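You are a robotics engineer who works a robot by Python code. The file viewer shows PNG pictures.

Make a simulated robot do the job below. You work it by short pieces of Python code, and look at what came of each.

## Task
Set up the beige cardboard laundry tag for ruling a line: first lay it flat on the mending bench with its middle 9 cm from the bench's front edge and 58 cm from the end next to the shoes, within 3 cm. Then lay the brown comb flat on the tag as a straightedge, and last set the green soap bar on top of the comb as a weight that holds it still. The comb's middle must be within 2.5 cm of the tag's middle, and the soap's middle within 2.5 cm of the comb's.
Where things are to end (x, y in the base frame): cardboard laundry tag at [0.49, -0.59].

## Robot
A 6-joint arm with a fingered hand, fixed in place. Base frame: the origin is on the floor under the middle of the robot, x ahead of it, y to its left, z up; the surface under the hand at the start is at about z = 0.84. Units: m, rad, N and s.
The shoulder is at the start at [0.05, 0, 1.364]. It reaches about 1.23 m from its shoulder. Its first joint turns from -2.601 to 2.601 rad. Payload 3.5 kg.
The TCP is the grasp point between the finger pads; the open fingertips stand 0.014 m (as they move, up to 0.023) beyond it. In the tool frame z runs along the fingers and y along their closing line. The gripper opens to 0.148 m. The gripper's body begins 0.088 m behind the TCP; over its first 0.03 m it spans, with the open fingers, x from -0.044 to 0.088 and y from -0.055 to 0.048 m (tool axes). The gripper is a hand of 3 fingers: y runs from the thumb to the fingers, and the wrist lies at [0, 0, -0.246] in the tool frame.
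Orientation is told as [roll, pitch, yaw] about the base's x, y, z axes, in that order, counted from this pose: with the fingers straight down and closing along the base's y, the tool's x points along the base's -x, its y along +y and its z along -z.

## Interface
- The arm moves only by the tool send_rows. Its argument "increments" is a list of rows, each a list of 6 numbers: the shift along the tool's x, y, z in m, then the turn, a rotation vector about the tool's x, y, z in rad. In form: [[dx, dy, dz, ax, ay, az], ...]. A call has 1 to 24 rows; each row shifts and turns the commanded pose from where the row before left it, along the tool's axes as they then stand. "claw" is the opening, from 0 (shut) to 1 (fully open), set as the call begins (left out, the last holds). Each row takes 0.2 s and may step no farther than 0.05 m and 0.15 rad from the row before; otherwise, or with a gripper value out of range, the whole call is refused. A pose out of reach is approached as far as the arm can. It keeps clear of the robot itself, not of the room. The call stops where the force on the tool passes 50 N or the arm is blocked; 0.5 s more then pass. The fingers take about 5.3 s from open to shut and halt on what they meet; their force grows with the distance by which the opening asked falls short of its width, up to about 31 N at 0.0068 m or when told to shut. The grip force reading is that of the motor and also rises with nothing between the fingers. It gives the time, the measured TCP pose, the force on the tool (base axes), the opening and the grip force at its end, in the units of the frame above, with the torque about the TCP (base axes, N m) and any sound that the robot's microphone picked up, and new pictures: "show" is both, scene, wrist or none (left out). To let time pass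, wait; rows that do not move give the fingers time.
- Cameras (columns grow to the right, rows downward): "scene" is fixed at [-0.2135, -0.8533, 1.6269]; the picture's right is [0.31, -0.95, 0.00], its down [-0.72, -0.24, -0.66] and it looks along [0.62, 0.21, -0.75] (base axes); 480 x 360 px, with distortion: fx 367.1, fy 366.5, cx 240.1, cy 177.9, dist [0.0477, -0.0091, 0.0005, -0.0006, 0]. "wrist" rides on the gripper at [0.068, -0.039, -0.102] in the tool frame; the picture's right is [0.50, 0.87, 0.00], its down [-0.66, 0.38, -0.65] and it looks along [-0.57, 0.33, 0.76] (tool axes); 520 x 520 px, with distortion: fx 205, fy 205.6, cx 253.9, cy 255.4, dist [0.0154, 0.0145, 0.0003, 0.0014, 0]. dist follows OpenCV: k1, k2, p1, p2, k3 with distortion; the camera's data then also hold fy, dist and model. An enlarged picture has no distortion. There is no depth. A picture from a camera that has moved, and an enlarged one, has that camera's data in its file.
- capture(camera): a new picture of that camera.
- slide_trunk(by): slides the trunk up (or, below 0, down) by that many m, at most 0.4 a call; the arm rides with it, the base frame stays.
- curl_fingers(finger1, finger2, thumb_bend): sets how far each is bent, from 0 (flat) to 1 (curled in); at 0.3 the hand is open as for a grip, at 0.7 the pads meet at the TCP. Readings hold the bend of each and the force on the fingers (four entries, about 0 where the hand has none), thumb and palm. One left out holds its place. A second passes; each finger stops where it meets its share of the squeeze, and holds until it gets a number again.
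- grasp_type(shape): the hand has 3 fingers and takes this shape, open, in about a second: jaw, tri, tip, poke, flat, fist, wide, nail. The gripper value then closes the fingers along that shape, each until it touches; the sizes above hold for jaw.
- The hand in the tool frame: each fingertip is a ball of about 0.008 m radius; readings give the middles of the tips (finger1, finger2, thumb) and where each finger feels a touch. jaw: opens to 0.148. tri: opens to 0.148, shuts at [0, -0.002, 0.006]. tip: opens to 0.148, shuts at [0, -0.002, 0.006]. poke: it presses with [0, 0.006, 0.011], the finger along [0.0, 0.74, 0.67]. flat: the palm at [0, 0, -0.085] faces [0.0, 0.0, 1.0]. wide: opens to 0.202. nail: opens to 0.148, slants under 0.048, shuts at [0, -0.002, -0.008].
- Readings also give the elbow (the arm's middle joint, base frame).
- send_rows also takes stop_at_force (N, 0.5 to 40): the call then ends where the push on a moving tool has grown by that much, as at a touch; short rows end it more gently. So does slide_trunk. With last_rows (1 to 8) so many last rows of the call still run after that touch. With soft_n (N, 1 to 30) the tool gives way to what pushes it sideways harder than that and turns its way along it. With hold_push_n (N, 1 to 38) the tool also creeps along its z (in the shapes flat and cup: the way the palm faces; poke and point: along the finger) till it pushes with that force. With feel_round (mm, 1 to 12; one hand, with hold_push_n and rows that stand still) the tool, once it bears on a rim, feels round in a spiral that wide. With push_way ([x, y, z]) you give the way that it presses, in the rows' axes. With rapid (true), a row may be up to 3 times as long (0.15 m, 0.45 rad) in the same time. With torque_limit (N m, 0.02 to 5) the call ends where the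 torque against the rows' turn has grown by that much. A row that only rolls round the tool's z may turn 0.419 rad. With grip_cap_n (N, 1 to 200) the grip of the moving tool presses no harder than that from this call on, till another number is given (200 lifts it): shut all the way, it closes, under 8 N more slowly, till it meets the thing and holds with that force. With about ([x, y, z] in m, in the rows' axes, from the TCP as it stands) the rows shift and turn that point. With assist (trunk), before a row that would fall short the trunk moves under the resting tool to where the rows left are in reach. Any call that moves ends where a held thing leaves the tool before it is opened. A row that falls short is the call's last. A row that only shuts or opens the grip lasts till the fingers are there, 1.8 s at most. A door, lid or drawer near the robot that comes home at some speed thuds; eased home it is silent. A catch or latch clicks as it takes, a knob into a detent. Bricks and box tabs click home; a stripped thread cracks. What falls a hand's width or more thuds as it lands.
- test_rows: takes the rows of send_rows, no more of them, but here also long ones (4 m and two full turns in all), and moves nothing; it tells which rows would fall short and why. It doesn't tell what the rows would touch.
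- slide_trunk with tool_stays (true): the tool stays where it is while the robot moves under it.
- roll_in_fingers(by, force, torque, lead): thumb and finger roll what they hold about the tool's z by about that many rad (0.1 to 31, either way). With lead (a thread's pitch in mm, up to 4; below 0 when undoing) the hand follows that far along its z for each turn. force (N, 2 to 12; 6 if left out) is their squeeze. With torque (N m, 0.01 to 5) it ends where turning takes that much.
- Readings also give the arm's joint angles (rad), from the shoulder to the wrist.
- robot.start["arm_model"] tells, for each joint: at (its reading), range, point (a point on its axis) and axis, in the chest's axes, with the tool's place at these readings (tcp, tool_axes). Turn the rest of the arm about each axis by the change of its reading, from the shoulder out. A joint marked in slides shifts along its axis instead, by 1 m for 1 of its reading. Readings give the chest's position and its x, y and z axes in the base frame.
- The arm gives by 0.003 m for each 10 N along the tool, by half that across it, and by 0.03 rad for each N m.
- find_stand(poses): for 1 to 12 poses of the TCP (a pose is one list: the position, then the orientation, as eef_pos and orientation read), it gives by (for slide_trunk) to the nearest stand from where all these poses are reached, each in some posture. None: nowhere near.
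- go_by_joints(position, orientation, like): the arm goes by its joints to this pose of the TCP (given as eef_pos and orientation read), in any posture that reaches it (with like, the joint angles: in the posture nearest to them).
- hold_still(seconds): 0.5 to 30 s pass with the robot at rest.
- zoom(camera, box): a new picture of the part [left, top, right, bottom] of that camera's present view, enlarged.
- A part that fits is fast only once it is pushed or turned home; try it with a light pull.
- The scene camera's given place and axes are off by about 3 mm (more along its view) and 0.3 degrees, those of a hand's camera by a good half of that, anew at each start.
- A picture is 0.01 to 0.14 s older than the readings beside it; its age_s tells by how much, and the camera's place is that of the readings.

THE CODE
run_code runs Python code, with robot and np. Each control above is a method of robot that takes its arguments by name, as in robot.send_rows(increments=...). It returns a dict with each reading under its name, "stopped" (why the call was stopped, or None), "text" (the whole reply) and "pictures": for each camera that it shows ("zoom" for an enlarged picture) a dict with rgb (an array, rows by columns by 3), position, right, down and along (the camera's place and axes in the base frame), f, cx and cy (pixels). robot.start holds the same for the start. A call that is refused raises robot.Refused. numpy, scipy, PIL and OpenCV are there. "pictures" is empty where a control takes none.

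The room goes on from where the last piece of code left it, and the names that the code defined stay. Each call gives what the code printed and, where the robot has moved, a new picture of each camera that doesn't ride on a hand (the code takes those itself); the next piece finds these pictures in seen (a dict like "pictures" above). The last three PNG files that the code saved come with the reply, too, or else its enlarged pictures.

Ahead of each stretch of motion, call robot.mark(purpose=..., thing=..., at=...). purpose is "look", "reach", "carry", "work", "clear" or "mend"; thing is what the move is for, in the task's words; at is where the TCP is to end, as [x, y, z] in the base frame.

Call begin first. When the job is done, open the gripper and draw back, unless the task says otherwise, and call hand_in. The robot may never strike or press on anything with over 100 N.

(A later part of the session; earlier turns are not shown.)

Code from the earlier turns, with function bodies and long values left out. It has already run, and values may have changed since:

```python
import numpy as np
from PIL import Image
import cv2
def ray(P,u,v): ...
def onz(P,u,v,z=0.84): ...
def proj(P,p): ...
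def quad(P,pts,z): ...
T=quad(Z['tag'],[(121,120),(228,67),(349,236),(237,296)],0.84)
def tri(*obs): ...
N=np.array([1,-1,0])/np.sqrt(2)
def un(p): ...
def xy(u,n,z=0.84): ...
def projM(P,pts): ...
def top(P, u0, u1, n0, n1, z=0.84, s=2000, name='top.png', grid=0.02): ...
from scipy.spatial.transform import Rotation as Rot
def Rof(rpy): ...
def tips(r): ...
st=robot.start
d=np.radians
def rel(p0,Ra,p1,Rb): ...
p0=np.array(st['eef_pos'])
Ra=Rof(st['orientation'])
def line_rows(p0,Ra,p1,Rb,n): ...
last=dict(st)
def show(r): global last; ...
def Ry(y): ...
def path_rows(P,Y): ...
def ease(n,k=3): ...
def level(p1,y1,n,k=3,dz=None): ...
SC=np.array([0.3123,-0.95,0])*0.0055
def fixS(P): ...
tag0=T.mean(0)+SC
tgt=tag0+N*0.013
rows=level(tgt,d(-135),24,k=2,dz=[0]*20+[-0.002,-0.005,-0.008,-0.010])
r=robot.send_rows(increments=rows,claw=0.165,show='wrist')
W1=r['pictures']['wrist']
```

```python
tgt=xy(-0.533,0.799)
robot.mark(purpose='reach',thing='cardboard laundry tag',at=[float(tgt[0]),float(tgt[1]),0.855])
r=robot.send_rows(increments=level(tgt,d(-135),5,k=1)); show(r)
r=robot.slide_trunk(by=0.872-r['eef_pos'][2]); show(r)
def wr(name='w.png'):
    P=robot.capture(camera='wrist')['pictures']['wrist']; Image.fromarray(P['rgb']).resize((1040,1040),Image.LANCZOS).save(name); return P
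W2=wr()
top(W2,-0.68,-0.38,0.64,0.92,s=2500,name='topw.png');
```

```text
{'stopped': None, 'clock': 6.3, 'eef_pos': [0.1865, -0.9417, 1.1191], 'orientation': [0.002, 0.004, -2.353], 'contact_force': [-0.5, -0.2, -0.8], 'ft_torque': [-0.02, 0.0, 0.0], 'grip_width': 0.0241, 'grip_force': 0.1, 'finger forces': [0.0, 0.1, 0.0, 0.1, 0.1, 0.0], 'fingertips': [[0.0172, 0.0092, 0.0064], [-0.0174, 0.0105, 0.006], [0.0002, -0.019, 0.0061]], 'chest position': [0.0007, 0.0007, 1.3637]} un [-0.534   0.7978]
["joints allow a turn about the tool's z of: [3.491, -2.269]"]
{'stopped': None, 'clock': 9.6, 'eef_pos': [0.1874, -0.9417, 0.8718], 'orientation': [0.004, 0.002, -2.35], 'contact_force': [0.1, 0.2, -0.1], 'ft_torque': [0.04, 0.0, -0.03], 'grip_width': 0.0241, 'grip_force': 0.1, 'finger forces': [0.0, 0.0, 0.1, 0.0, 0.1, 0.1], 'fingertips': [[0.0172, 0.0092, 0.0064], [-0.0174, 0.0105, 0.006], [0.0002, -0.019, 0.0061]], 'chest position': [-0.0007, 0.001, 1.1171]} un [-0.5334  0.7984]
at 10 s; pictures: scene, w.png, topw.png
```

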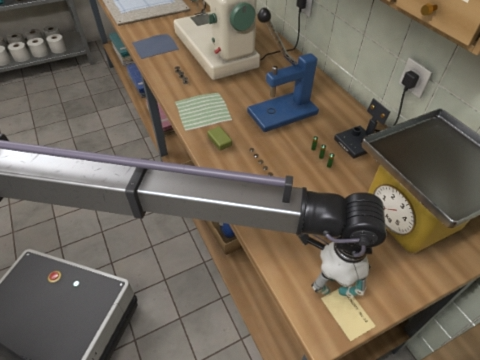

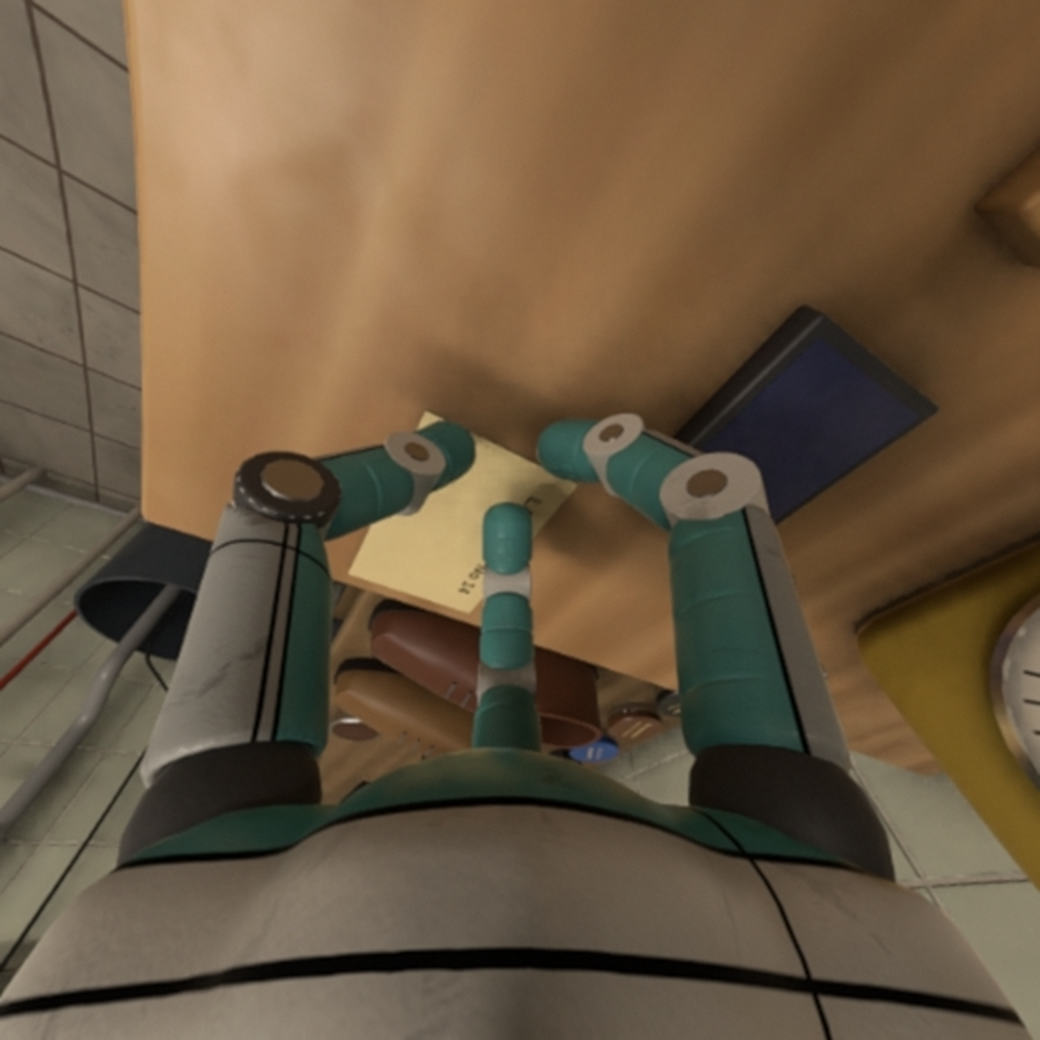

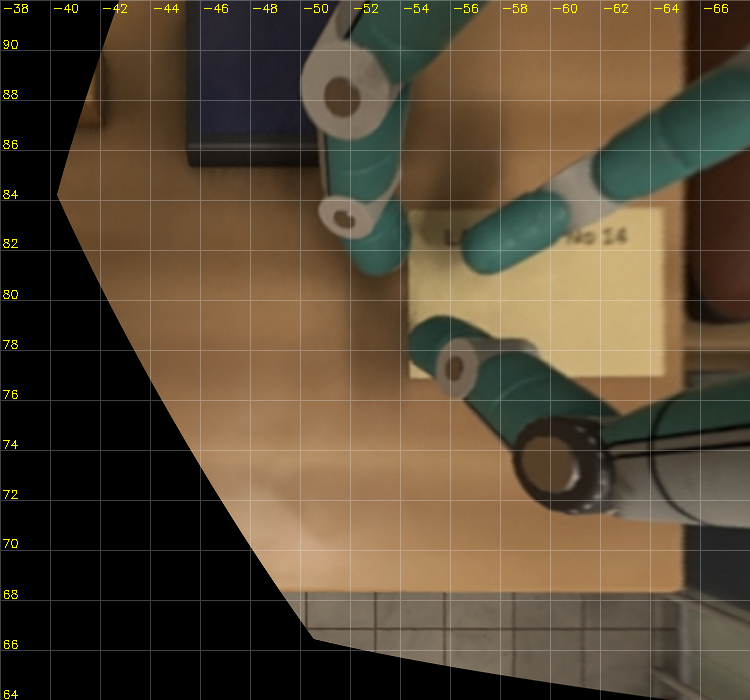

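```python
import time
def tagmask(im):
    f=im.astype(float); return (f[...,1]/np.maximum(f[...,0],1)>0.80)&(f[...,1]>135)&(f[...,2]/np.maximum(f[...,1],1)<0.80)&(f[...,0]>f[...,1])
def findtag(P,u0,u1,n0,n1,z=0.842,s=2500):
    im=top(P,u0,u1,n0,n1,z=z,s=s,name=None,grid=10)
    m=cv2.morphologyEx(tagmask(im).astype('u1'),cv2.MORPH_OPEN,np.ones((7,7),'u1'))
    pts=np.argwhere(m)[:,::-1].astype('f4'); (cx,cy),(w,h),a=cv2.minAreaRect(pts)
    return dict(u=round(u1-cx/s,4),n=round(n1-cy/s,4),w=round(w/s,4),h=round(h/s,4),a=round(a,1))
print(findtag(W2,-0.68,-0.5,0.74,0.88))
W3=wr(); print(findtag(W3,-0.68,-0.5,0.74,0.88))
Zt=fixS(robot.zoom(camera='scene',box=[300,270,400,350])['pictures']['zoom']); Image.fromarray(Zt['rgb']).resize((960,716),Image.LANCZOS).save('tag.png')
print(findtag(Zt,-0.68,-0.5,0.74,0.88))
Zm=fixS(robot.zoom(camera='scene',box=[160,115,320,250])['pictures']['zoom'])
top(Zm,-0.38,0.1,0.62,0.88,s=2500);
```

```text
{'u': -0.593, 'n': 0.8026, 'w': 0.0665, 'h': 0.0999, 'a': 89.8}
{'u': -0.5929, 'n': 0.8024, 'w': 0.066, 'h': 0.0997, 'a': 89.7}
{'u': -0.5887, 'n': 0.7994, 'w': 0.066, 'h': 0.0997, 'a': 89.3}
at 10 s; pictures: w.png, tag.png, top.png
```

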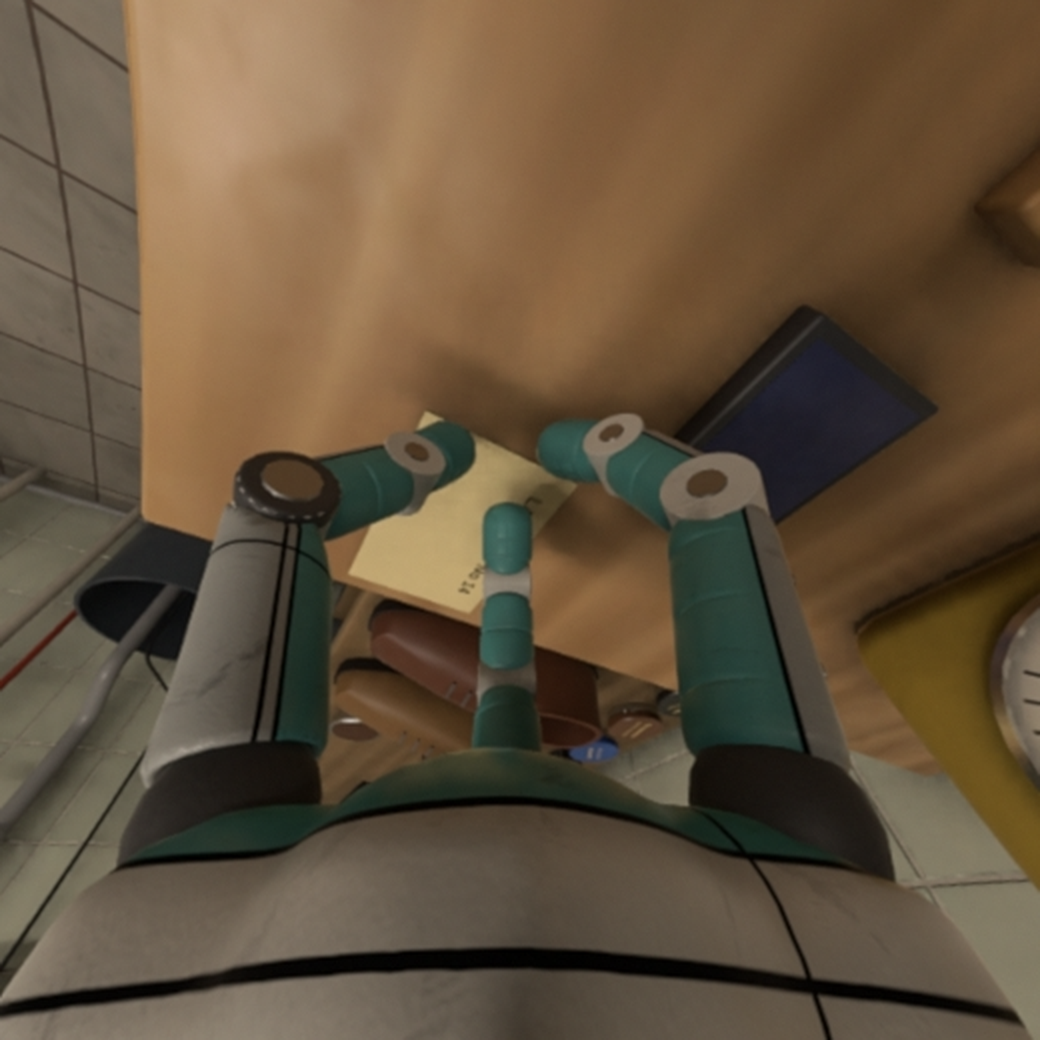

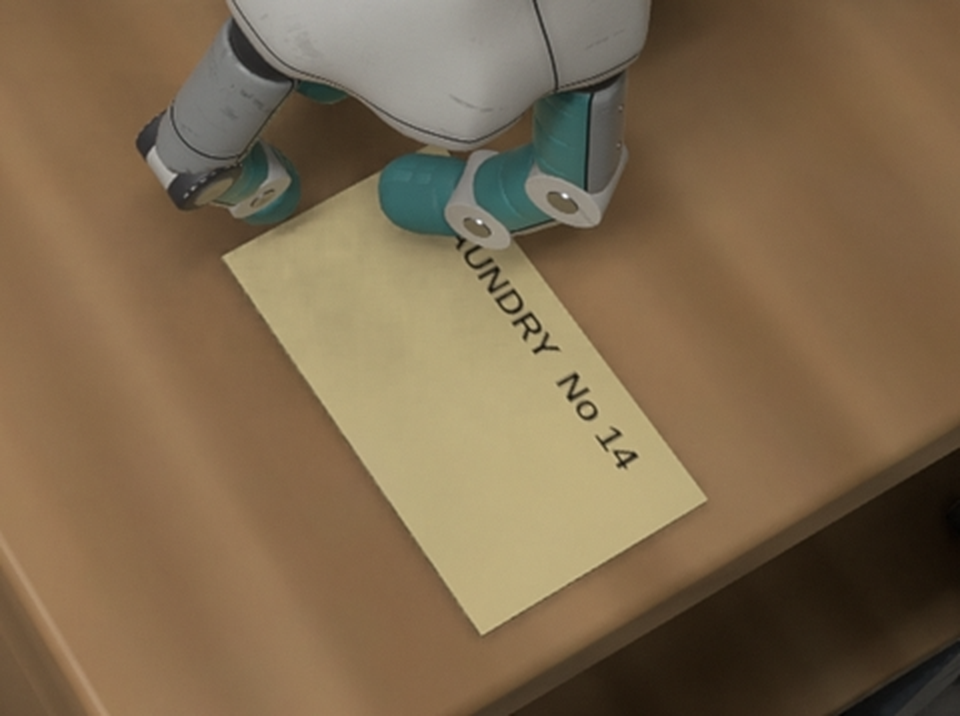

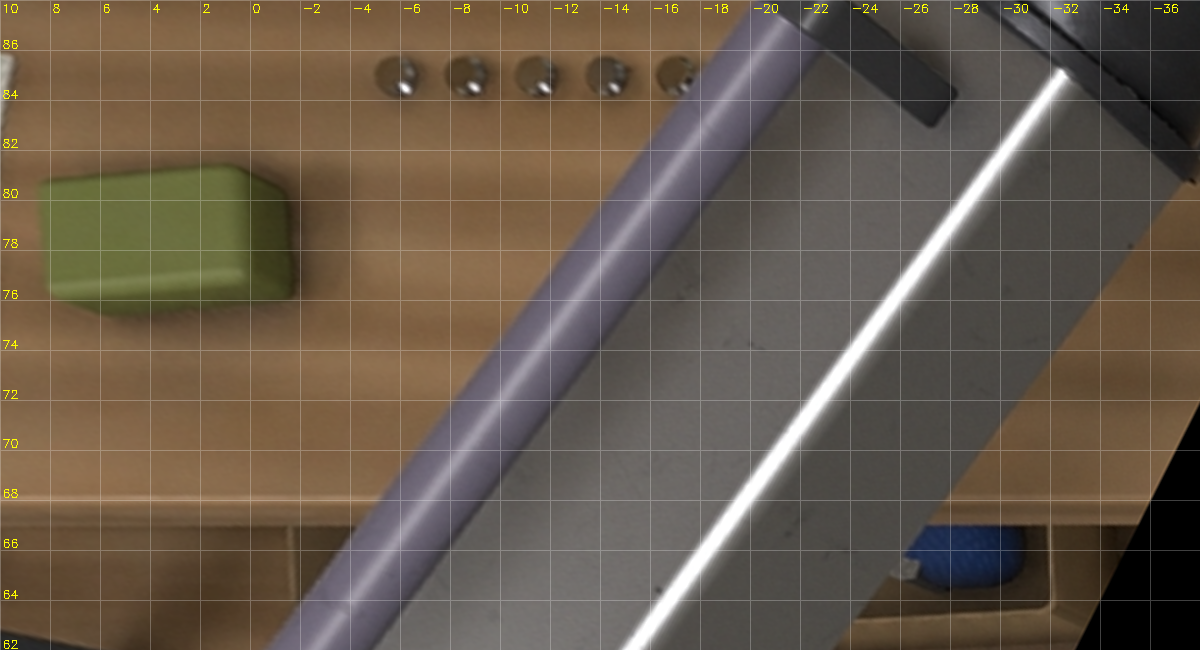

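```python
tgt=xy(-0.578,0.812)
rows=level(tgt,d(-135),4,k=1); print(robot.test_rows(increments=rows)['text'])
robot.mark(purpose='reach',thing='cardboard laundry tag',at=[float(tgt[0]),float(tgt[1]),0.855])
r=robot.send_rows(increments=rows); show(r)
W3=wr(); t=findtag(W3,-0.68,-0.5,0.74,0.88); print(t)
if abs(t['u']+0.592)<0.006 and abs(t['n']-0.802)<0.005:
    r=robot.slide_trunk(by=-0.022,stop_at_force=3); show(r)
    W3=wr(); print(findtag(W3,-0.68,-0.5,0.74,0.88))
top(W3,-0.68,-0.38,0.64,0.92,z=0.842,s=2500,name='topw.png');
```

```text
every row is in reach
fingertips at the last pose, as now bent (base frame): [[0.184, -0.978, 0.866], [0.16, -1.002, 0.866], [0.151, -0.969, 0.866]]
{'stopped': None, 'clock': 10.9, 'eef_pos': [0.1633, -0.9834, 0.8711], 'orientation': [0.003, 0.004, -2.359], 'contact_force': [0.2, -0.4, -0.2], 'ft_torque': [0.02, 0.01, 0.05], 'grip_width': 0.0241, 'grip_force': 0.0, 'finger forces': [0.0, 0.1, 0.0, 0.0, 0.1, 0.0], 'fingertips': [[0.0172, 0.0092, 0.0064], [-0.0174, 0.0105, 0.006], [0.0002, -0.019, 0.0061]], 'chest position': [-0.0007, 0.001, 1.1172]} un [-0.5799  0.8108]
["joints allow a turn about the tool's z of: [3.665, -2.269]"]
{'u': -0.5907, 'n': 0.7955, 'w': 0.056, 'h': 0.1037, 'a': 83.7}
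at 11 s; pictures: scene, w.png, topw.png
```

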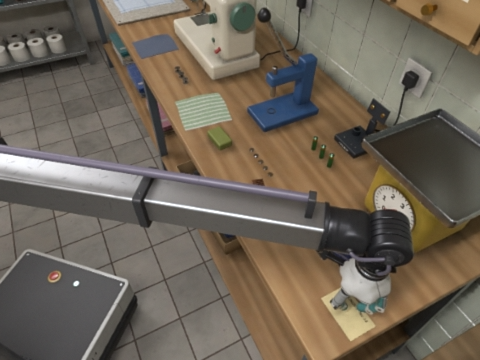

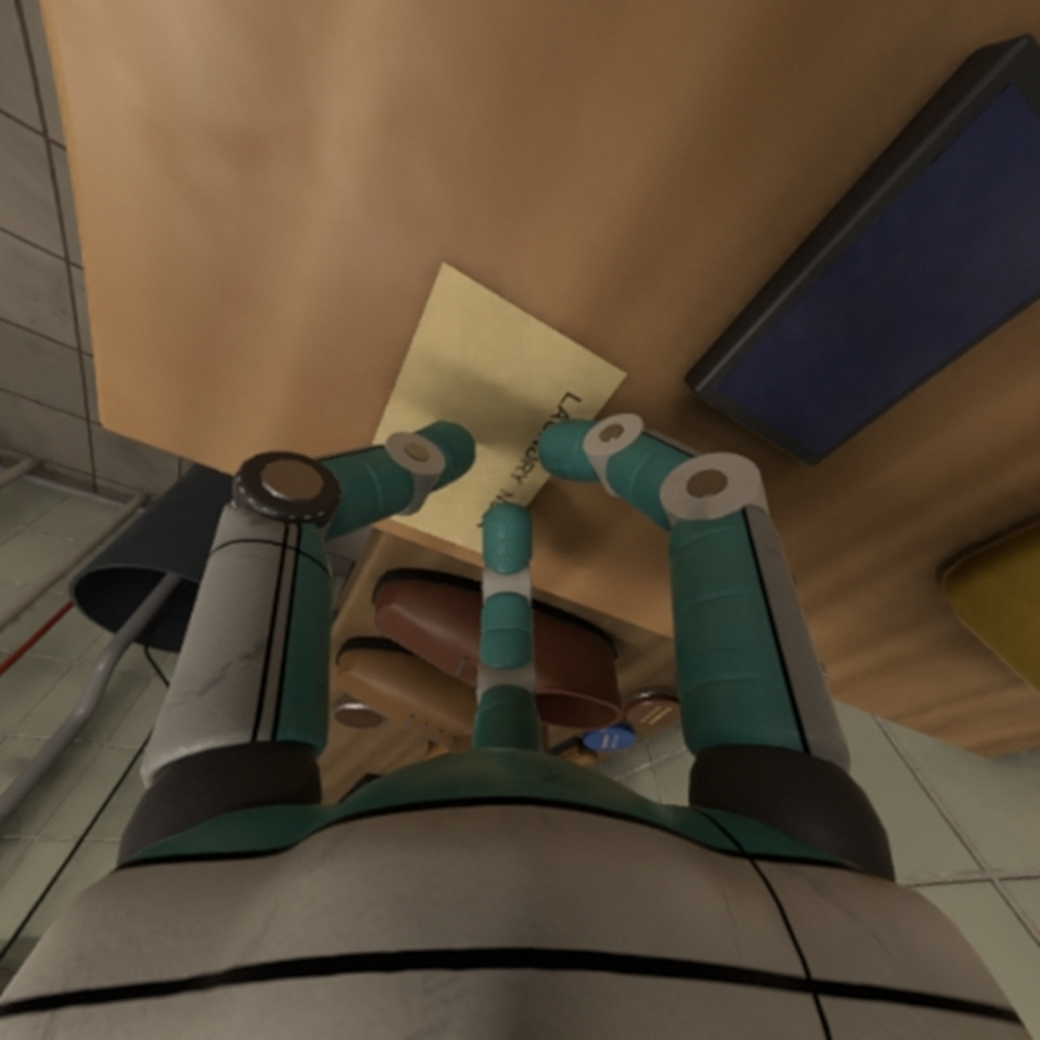

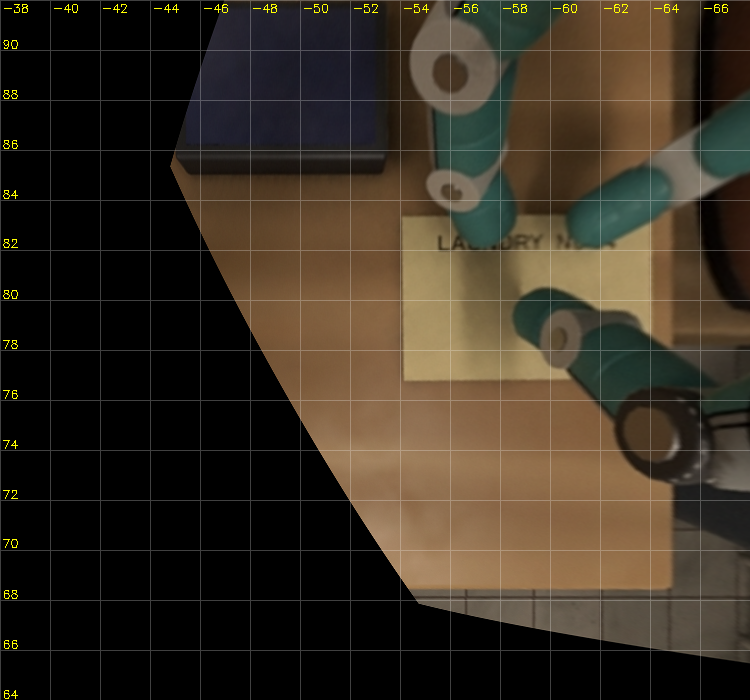

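```python
r=robot.slide_trunk(by=-0.022,stop_at_force=3); show(r)
W3=wr()
top(W3,-0.68,-0.38,0.64,0.92,z=0.842,s=2500,name='topw.png');
```

```text
{'stopped': 'the force on the tool changed by as much as was asked; the commanded pose is now the measured one', 'clock': 12.6, 'eef_pos': [0.1644, -0.9834, 0.8566], 'orientation': [0.002, 0.002, -2.359], 'contact_force': [0.8, -1.3, 3.0], 'ft_torque': [-0.08, 0.01, 0.02], 'grip_width': 0.0246, 'grip_force': 0.0, 'finger forces': [0.8, 2.1, 0.0, 0.0, 0.0, 0.1], 'fingertips': [[0.0172, 0.0092, 0.0064], [-0.0174, 0.0105, 0.006], [0.0002, -0.019, 0.0061]], 'chest position': [0.0001, -0.0006, 1.1027]} un [-0.5791  0.8116]
['touch: [[0.0168, 0.0079, 0.0154], [-0.0165, 0.0085, 0.0148], -]']
at 13 s; pictures: scene, w.png, topw.png
```

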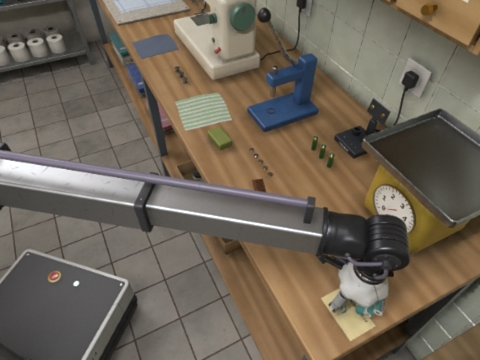

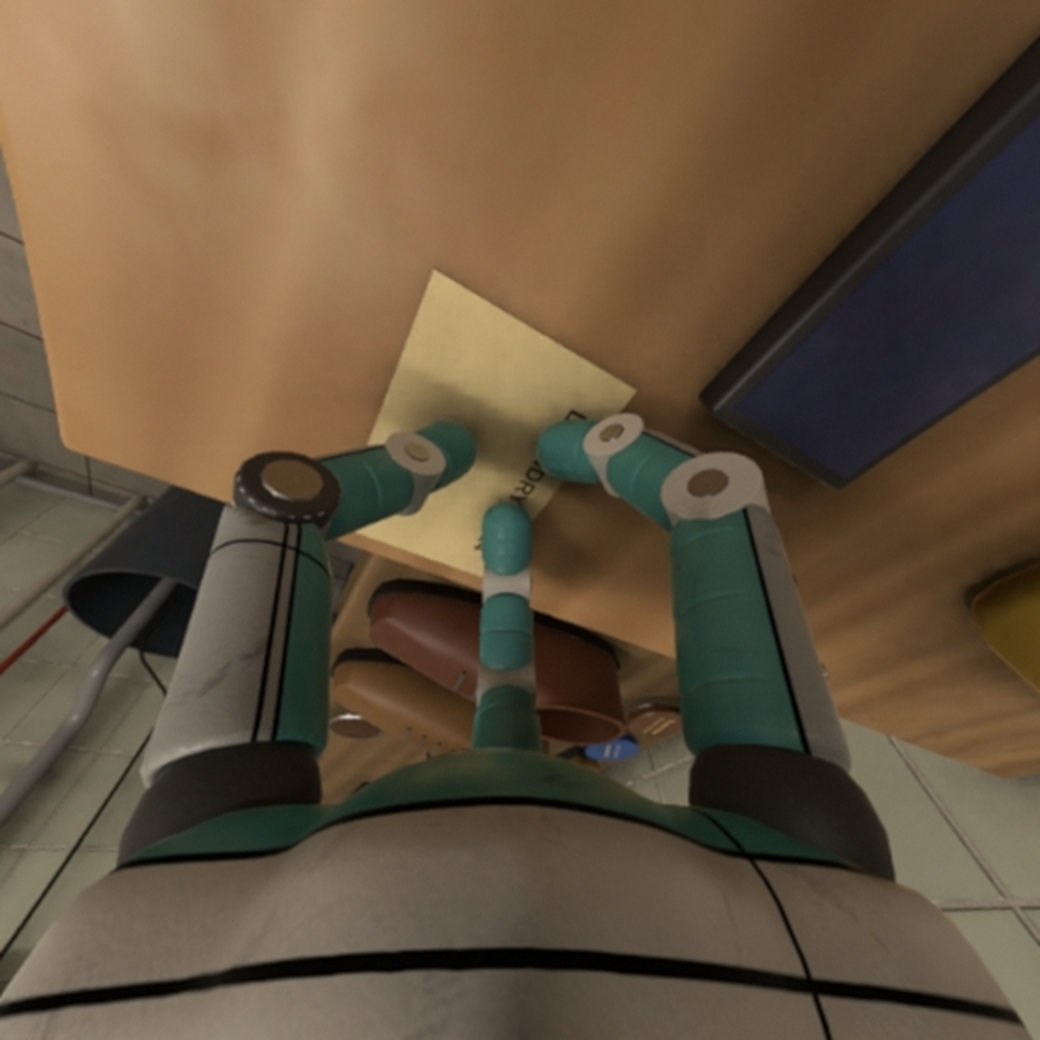

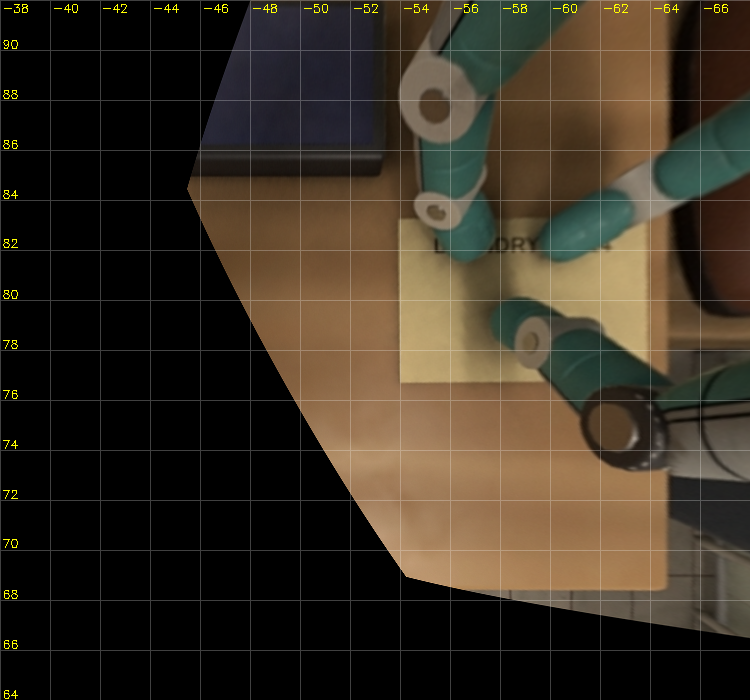

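```python
from math import comb as nck
def bez(ctrl,n,k=2,yaw1=None,ymode=None):
    p0=np.array(last['eef_pos']); y0=last['orientation'][2]
    c=np.array([un(p0)]+[np.array(x) for x in ctrl]); m=len(c)-1; t=np.linspace(0,1,400)[:,None]
    B=sum(nck(m,i)*t**i*(1-t)**(m-i)*c[i] for i in range(m+1)); L=np.r_[0,np.cumsum(np.linalg.norm(np.diff(B,axis=0),axis=1))]
    s=ease(n,k); P=[xy(np.interp(a*L[-1],L,B[:,0]),np.interp(a*L[-1],L,B[:,1]),p0[2]) for a in s]
    Y=y0+s*((y0 if yaw1 is None else yaw1)-y0)
    return path_rows(P,Y),P
rows,P=bez([(-0.52,0.714),(-0.40,0.714)],16)
robot.mark(purpose='carry',thing='cardboard laundry tag',at=[0.50,-0.60,0.856])
r=robot.send_rows(increments=rows,hold_push_n=5); show(r)
W4=wr()
top(W4,-0.54,-0.24,0.62,0.86,z=0.8415,s=2500,name='topw.png');
```

```text
{'stopped': None, 'clock': 14.0, 'eef_pos': [0.1567, -0.9349, 0.8572], 'orientation': [0.005, 0.0, -2.36], 'contact_force': [-0.6, -0.5, 3.1], 'ft_torque': [-0.06, -0.01, -0.03], 'grip_width': 0.0252, 'grip_force': 0.0, 'finger forces': [0.5, 2.7, 0.0, 0.1, 0.2, 0.0], 'fingertips': [[0.018, 0.0097, 0.0067], [-0.0173, 0.0095, 0.006], [0.0002, -0.019, 0.0061]], 'chest position': [0.0001, -0.0007, 1.1027]} un [-0.5503  0.7719]
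['touch: [[0.0181, 0.0075, 0.0151], [-0.0171, 0.0078, 0.0149], [0.0001, -0.0221, 0.0152]]', 'out of reach, approached as far as the arm can: row 5 (row 5: the arm is stretched; short by 0.011 m and 0.0 rad)', "joints allow a turn about the tool's z of: [3.665, -2.269]"]
at 14 s; pictures: scene, w.png, topw.png
```

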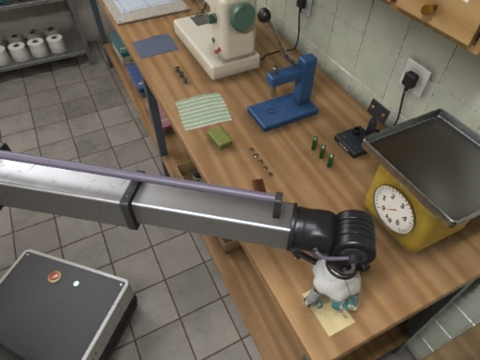

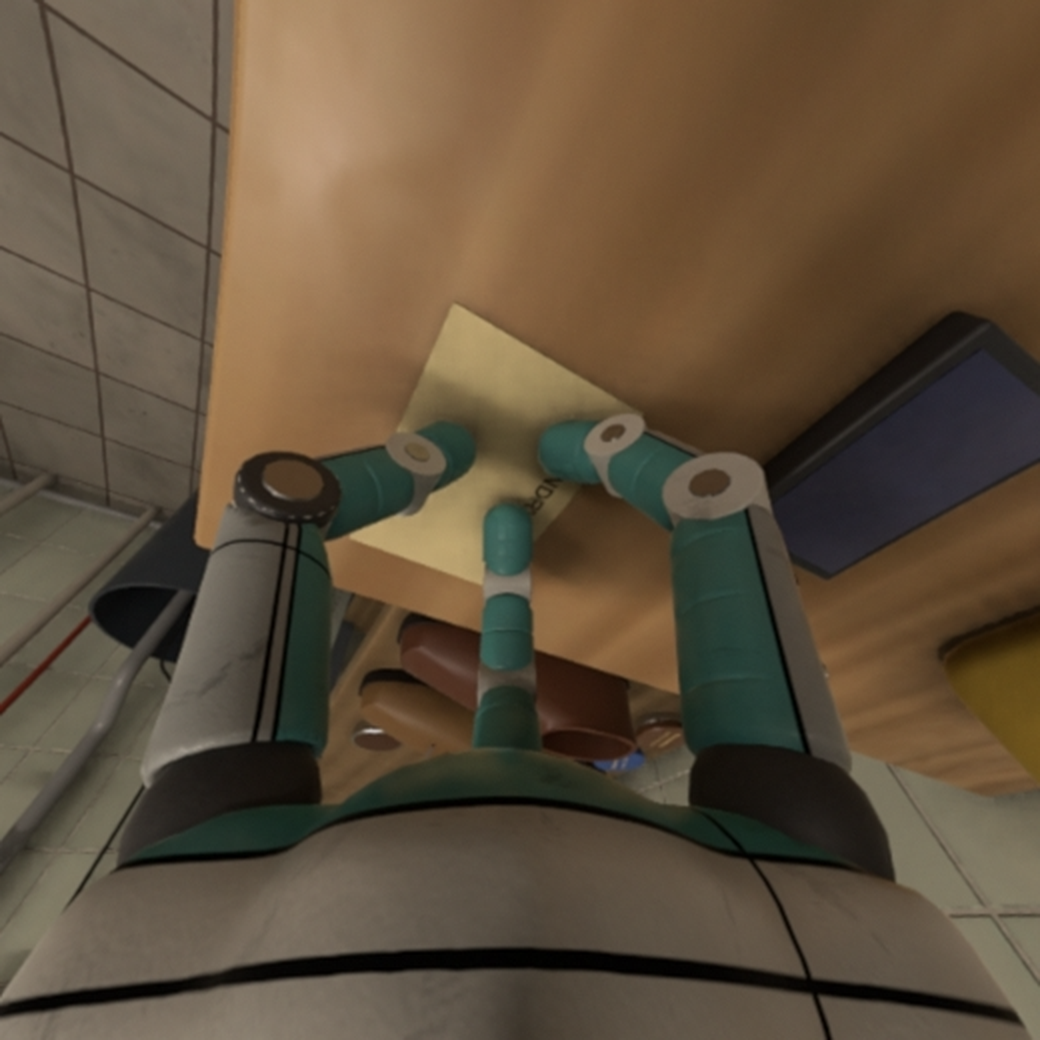

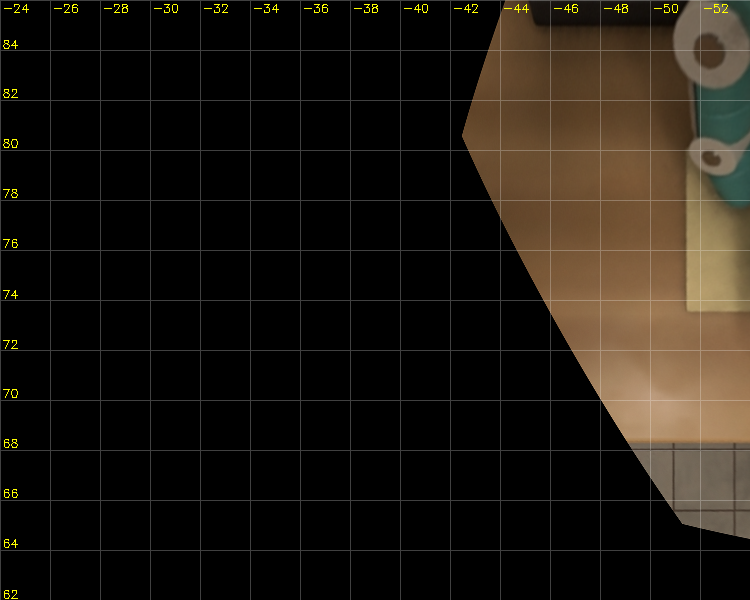

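```python
r=robot.slide_trunk(by=-0.001); show(r)
if 2<r['contact_force'][2]<12:
    rows,P=bez([(-0.505,0.708),(-0.41,0.708)],14)
    r=robot.send_rows(increments=rows); show(r)
W4=wr()
def around(P,z=0.8415,name='topw.png',s=3000):
    u,n=un(np.array(last['eef_pos'])); return top(P,round(u-0.14,2),round(u+0.14,2),round(n-0.11,2),round(n+0.13,2),z=z,s=s,name=name)
around(W4);
```

```text
{'stopped': None, 'clock': 14.8, 'eef_pos': [0.1565, -0.9345, 0.8569], 'orientation': [0.005, 0.0, -2.36], 'contact_force': [-0.1, -2.9, 9.2], 'ft_torque': [-0.09, 0.02, 0.02], 'grip_width': 0.0259, 'grip_force': 0.0, 'finger forces': [2.5, 5.3, 0.1, 0.0, 2.8, 0.0], 'fingertips': [[0.0188, 0.011, 0.0056], [-0.0177, 0.0105, 0.0054], [0.0002, -0.019, 0.0061]], 'chest position': [-0.0008, -0.0001, 1.1007]} un [-0.5501  0.7715]
['touch: [[0.0189, 0.0074, 0.0151], [-0.018, 0.0082, 0.0144], [0.0002, -0.0208, 0.0156]]']
{'stopped': None, 'clock': 18.1, 'eef_pos': [0.212, -0.7901, 0.8566], 'orientation': [0.002, -0.004, -2.362], 'contact_force': [-1.5, -0.7, 4.7], 'ft_torque': [-0.1, 0.05, -0.02], 'grip_width': 0.0227, 'grip_force': 0.1, 'finger forces': [0.0, 4.7, 0.1, 0.0, 0.0, 0.0], 'fingertips': [[0.0182, 0.0095, 0.0056], [-0.0158, 0.0092, 0.0058], [0.0002, -0.021, 0.0057]], 'chest position': [-0.0001, 0.0003, 1.1025]} un [-0.4088  0.7086]
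['touch: [-, [-0.015, 0.0088, 0.0151], -]', "joints allow a turn about the tool's z of: [3.491, -2.443]"]
at 18 s; pictures: scene, w.png, topw.png
```

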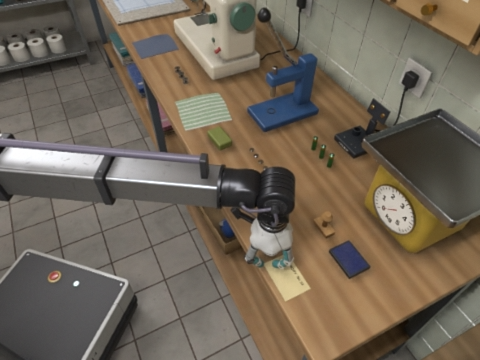

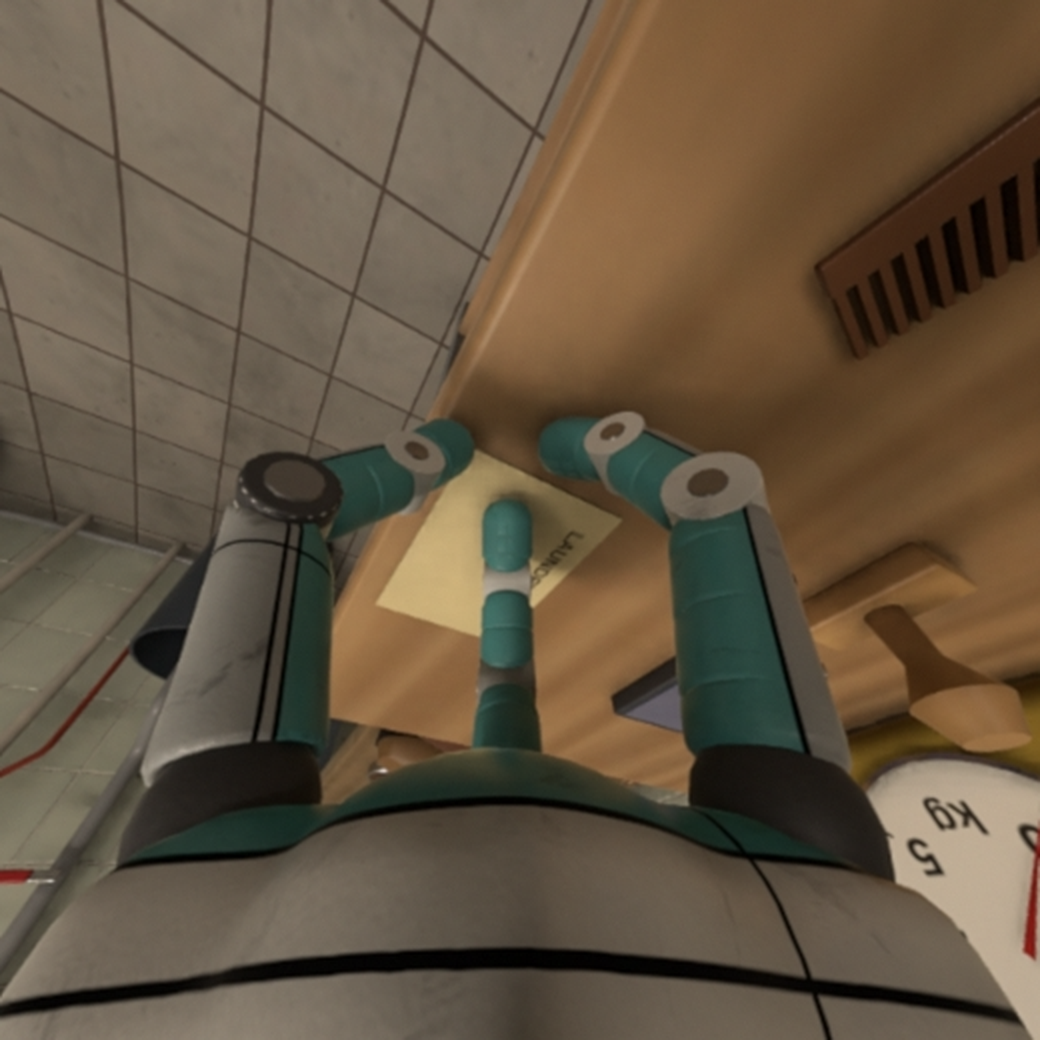

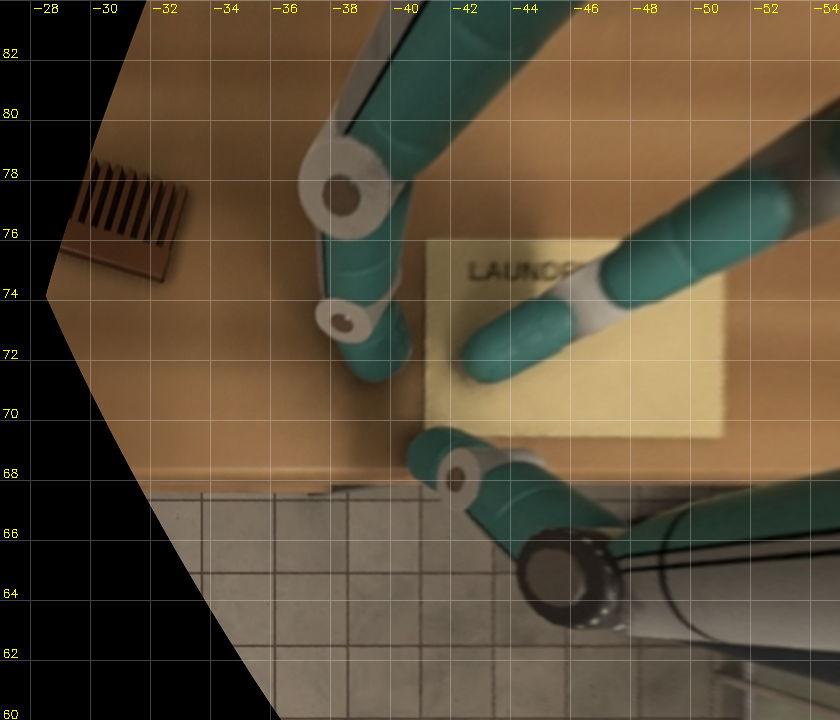

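```python
r=robot.hold_still(seconds=0.5); show(r); print(r['text'])
Zw=robot.zoom(camera='wrist',box=[190,190,320,320])['pictures']['zoom']; Image.fromarray(Zw['rgb']).resize((1040,1040),Image.LANCZOS).save('zw.png')
Zt=fixS(robot.zoom(camera='scene',box=[235,240,315,305])['pictures']['zoom']); Image.fromarray(Zt['rgb']).resize((960,716),Image.LANCZOS).save('tag.png')
```

```text
{'stopped': None, 'clock': 18.7, 'eef_pos': [0.2111, -0.7887, 0.8573], 'orientation': [0.002, -0.001, -2.359], 'contact_force': [-1.2, 0.4, 3.2], 'ft_torque': [-0.05, 0.03, 0.01], 'grip_width': 0.0232, 'grip_force': 0.1, 'finger forces': [0.0, 3.1, 0.0, 0.1, 0.1, 0.0], 'fingertips': [[0.0182, 0.0095, 0.0056], [-0.0164, 0.0096, 0.0065], [0.0002, -0.021, 0.0057]], 'chest position': [0.0, 0.0004, 1.1024]} un [-0.4084  0.707 ]
['mean force: [-0.62, -0.16, 3.6]', 'touch: [-, [-0.0158, 0.0091, 0.0147], -]']
clock: 18.7
eef_pos: [0.2111, -0.7887, 0.8573]
orientation: [0.002, -0.001, -2.359]
contact_force: [-1.2, 0.4, 3.2]
mean force: [-0.62, -0.16, 3.6]
ft_torque: [-0.05, 0.03, 0.01]
grip_width: 0.0232
grip_force: 0.1
shape: jaw
bend: [0.63, 0.64, 0.64]
finger forces: [0.0, 3.1, 0.0, 0.1, 0.1, 0.0]
fingertips: [[0.0182, 0.0095, 0.0056], [-0.0164, 0.0096, 0.0065], [0.0002, -0.021, 0.0057]]
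touch: [-, [-0.0158, 0.0091, 0.0147], -]
joint angles: [1.368, 0.0, 0.182, 0.183, 0.002, -1.569, -0.579]
elbow: [0.191, -0.6893, 1.1017]
trunk travel left (down, up): [-0.616, 0.354]
chest position: [0.0, 0.0004, 1.1024]
chest axes: [[1.0, 0.0001, 0.0001], [-0.0001, 1.0, -0.0002], [-0.0001, 0.0002, 1.0]]
at 19 s; pictures: scene, zw.png, tag.png
```

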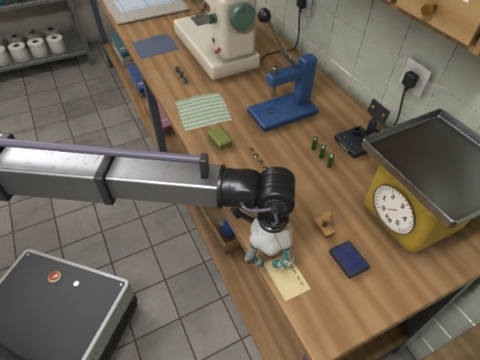

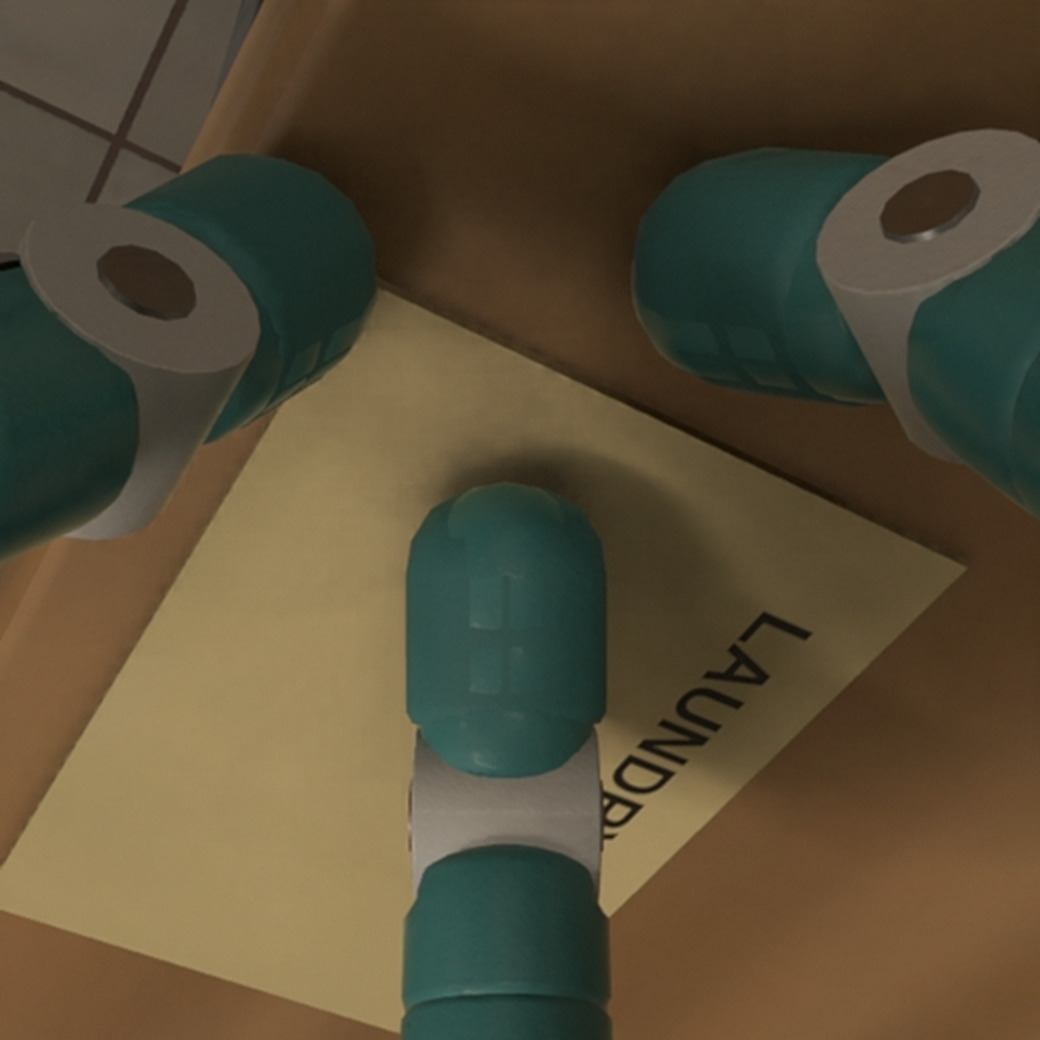

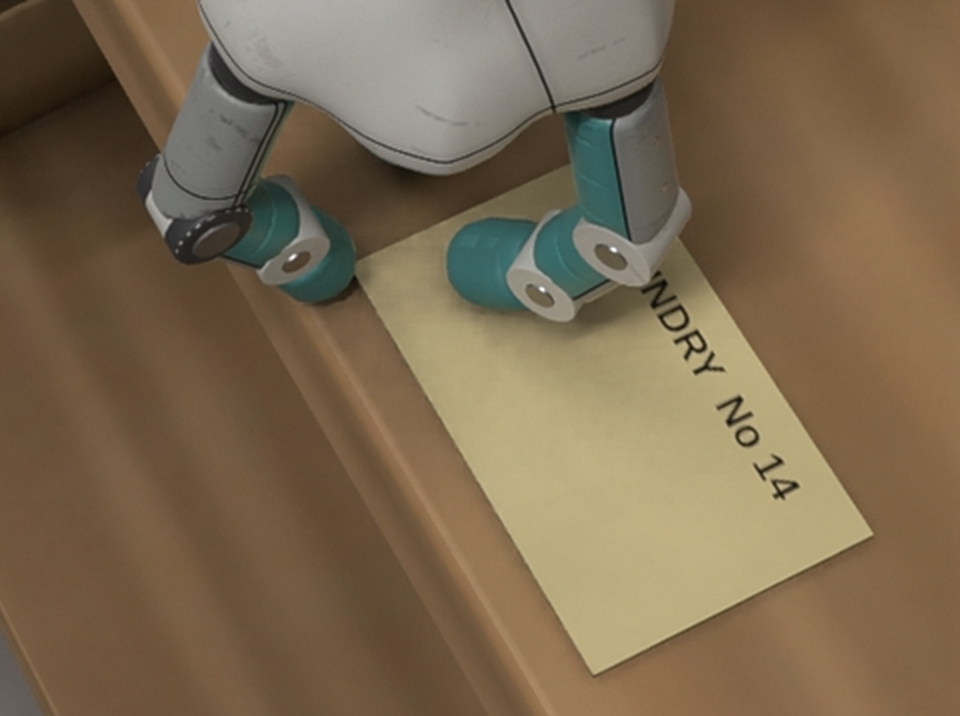

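```python
tgt=xy(-0.483,0.740)
robot.mark(purpose='mend',thing='cardboard laundry tag',at=[float(tgt[0]),float(tgt[1]),0.857])
r=robot.slide_trunk(by=0.007); show(r)
r=robot.send_rows(increments=level(tgt,d(-135),4,k=1)); show(r)
r=robot.slide_trunk(by=-0.009,stop_at_force=2.5); show(r)
W5=wr(); around(W5);
```

```text
{'stopped': None, 'clock': 19.6, 'eef_pos': [0.2119, -0.7885, 0.8631], 'orientation': [0.002, 0.004, -2.36], 'contact_force': [-0.3, -0.1, -0.1], 'ft_torque': [0.01, 0.0, -0.02], 'grip_width': 0.0245, 'grip_force': 0.1, 'finger forces': [0.0, 0.1, 0.0, 0.0, 0.1, 0.0], 'fingertips': [[0.0182, 0.0095, 0.0056], [-0.0185, 0.0108, 0.0057], [-0.0005, -0.02, 0.0056]], 'chest position': [-0.0009, -0.0005, 1.1079]} un [-0.4077  0.7074]
{'stopped': None, 'clock': 20.7, 'eef_pos': [0.183, -0.864, 0.8628], 'orientation': [0.002, 0.004, -2.36], 'contact_force': [0.1, -0.1, -0.5], 'ft_torque': [-0.01, -0.04, -0.03], 'grip_width': 0.0254, 'grip_force': 0.0, 'finger forces': [0.1, 0.1, 0.1, 0.0, 0.0, 0.1], 'fingertips': [[0.0182, 0.0095, 0.0056], [-0.0178, 0.0099, 0.0065], [-0.0005, -0.02, 0.0056]], 'chest position': [-0.0009, -0.0006, 1.1079]} un [-0.4815  0.7403]
["joints allow a turn about the tool's z of: [3.491, -2.269]"]
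{'stopped': 'the force on the tool changed by as much as was asked; the commanded pose is now the measured one', 'clock': 22.0, 'eef_pos': [0.1837, -0.8643, 0.8555], 'orientation': [0.003, 0.004, -2.36], 'contact_force': [-0.3, 0.2, 3.6], 'ft_torque': [0.05, -0.06, -0.02], 'grip_width': 0.0253, 'grip_force': 0.1, 'finger forces': [1.7, 0.0, 0.1, 0.1, 2.0, 0.1], 'fingertips': [[0.0182, 0.0095, 0.0056], [-0.0174, 0.0104, 0.0052], [-0.0005, -0.02, 0.0056]], 'chest position': [0.0015, 0.0006, 1.102]} un [-0.4813  0.741 ]
['touch: [[0.0158, 0.0096, 0.0148], -, [-0.0017, -0.0221, 0.0147]]']
at 22 s; pictures: scene, w.png, topw.png
```

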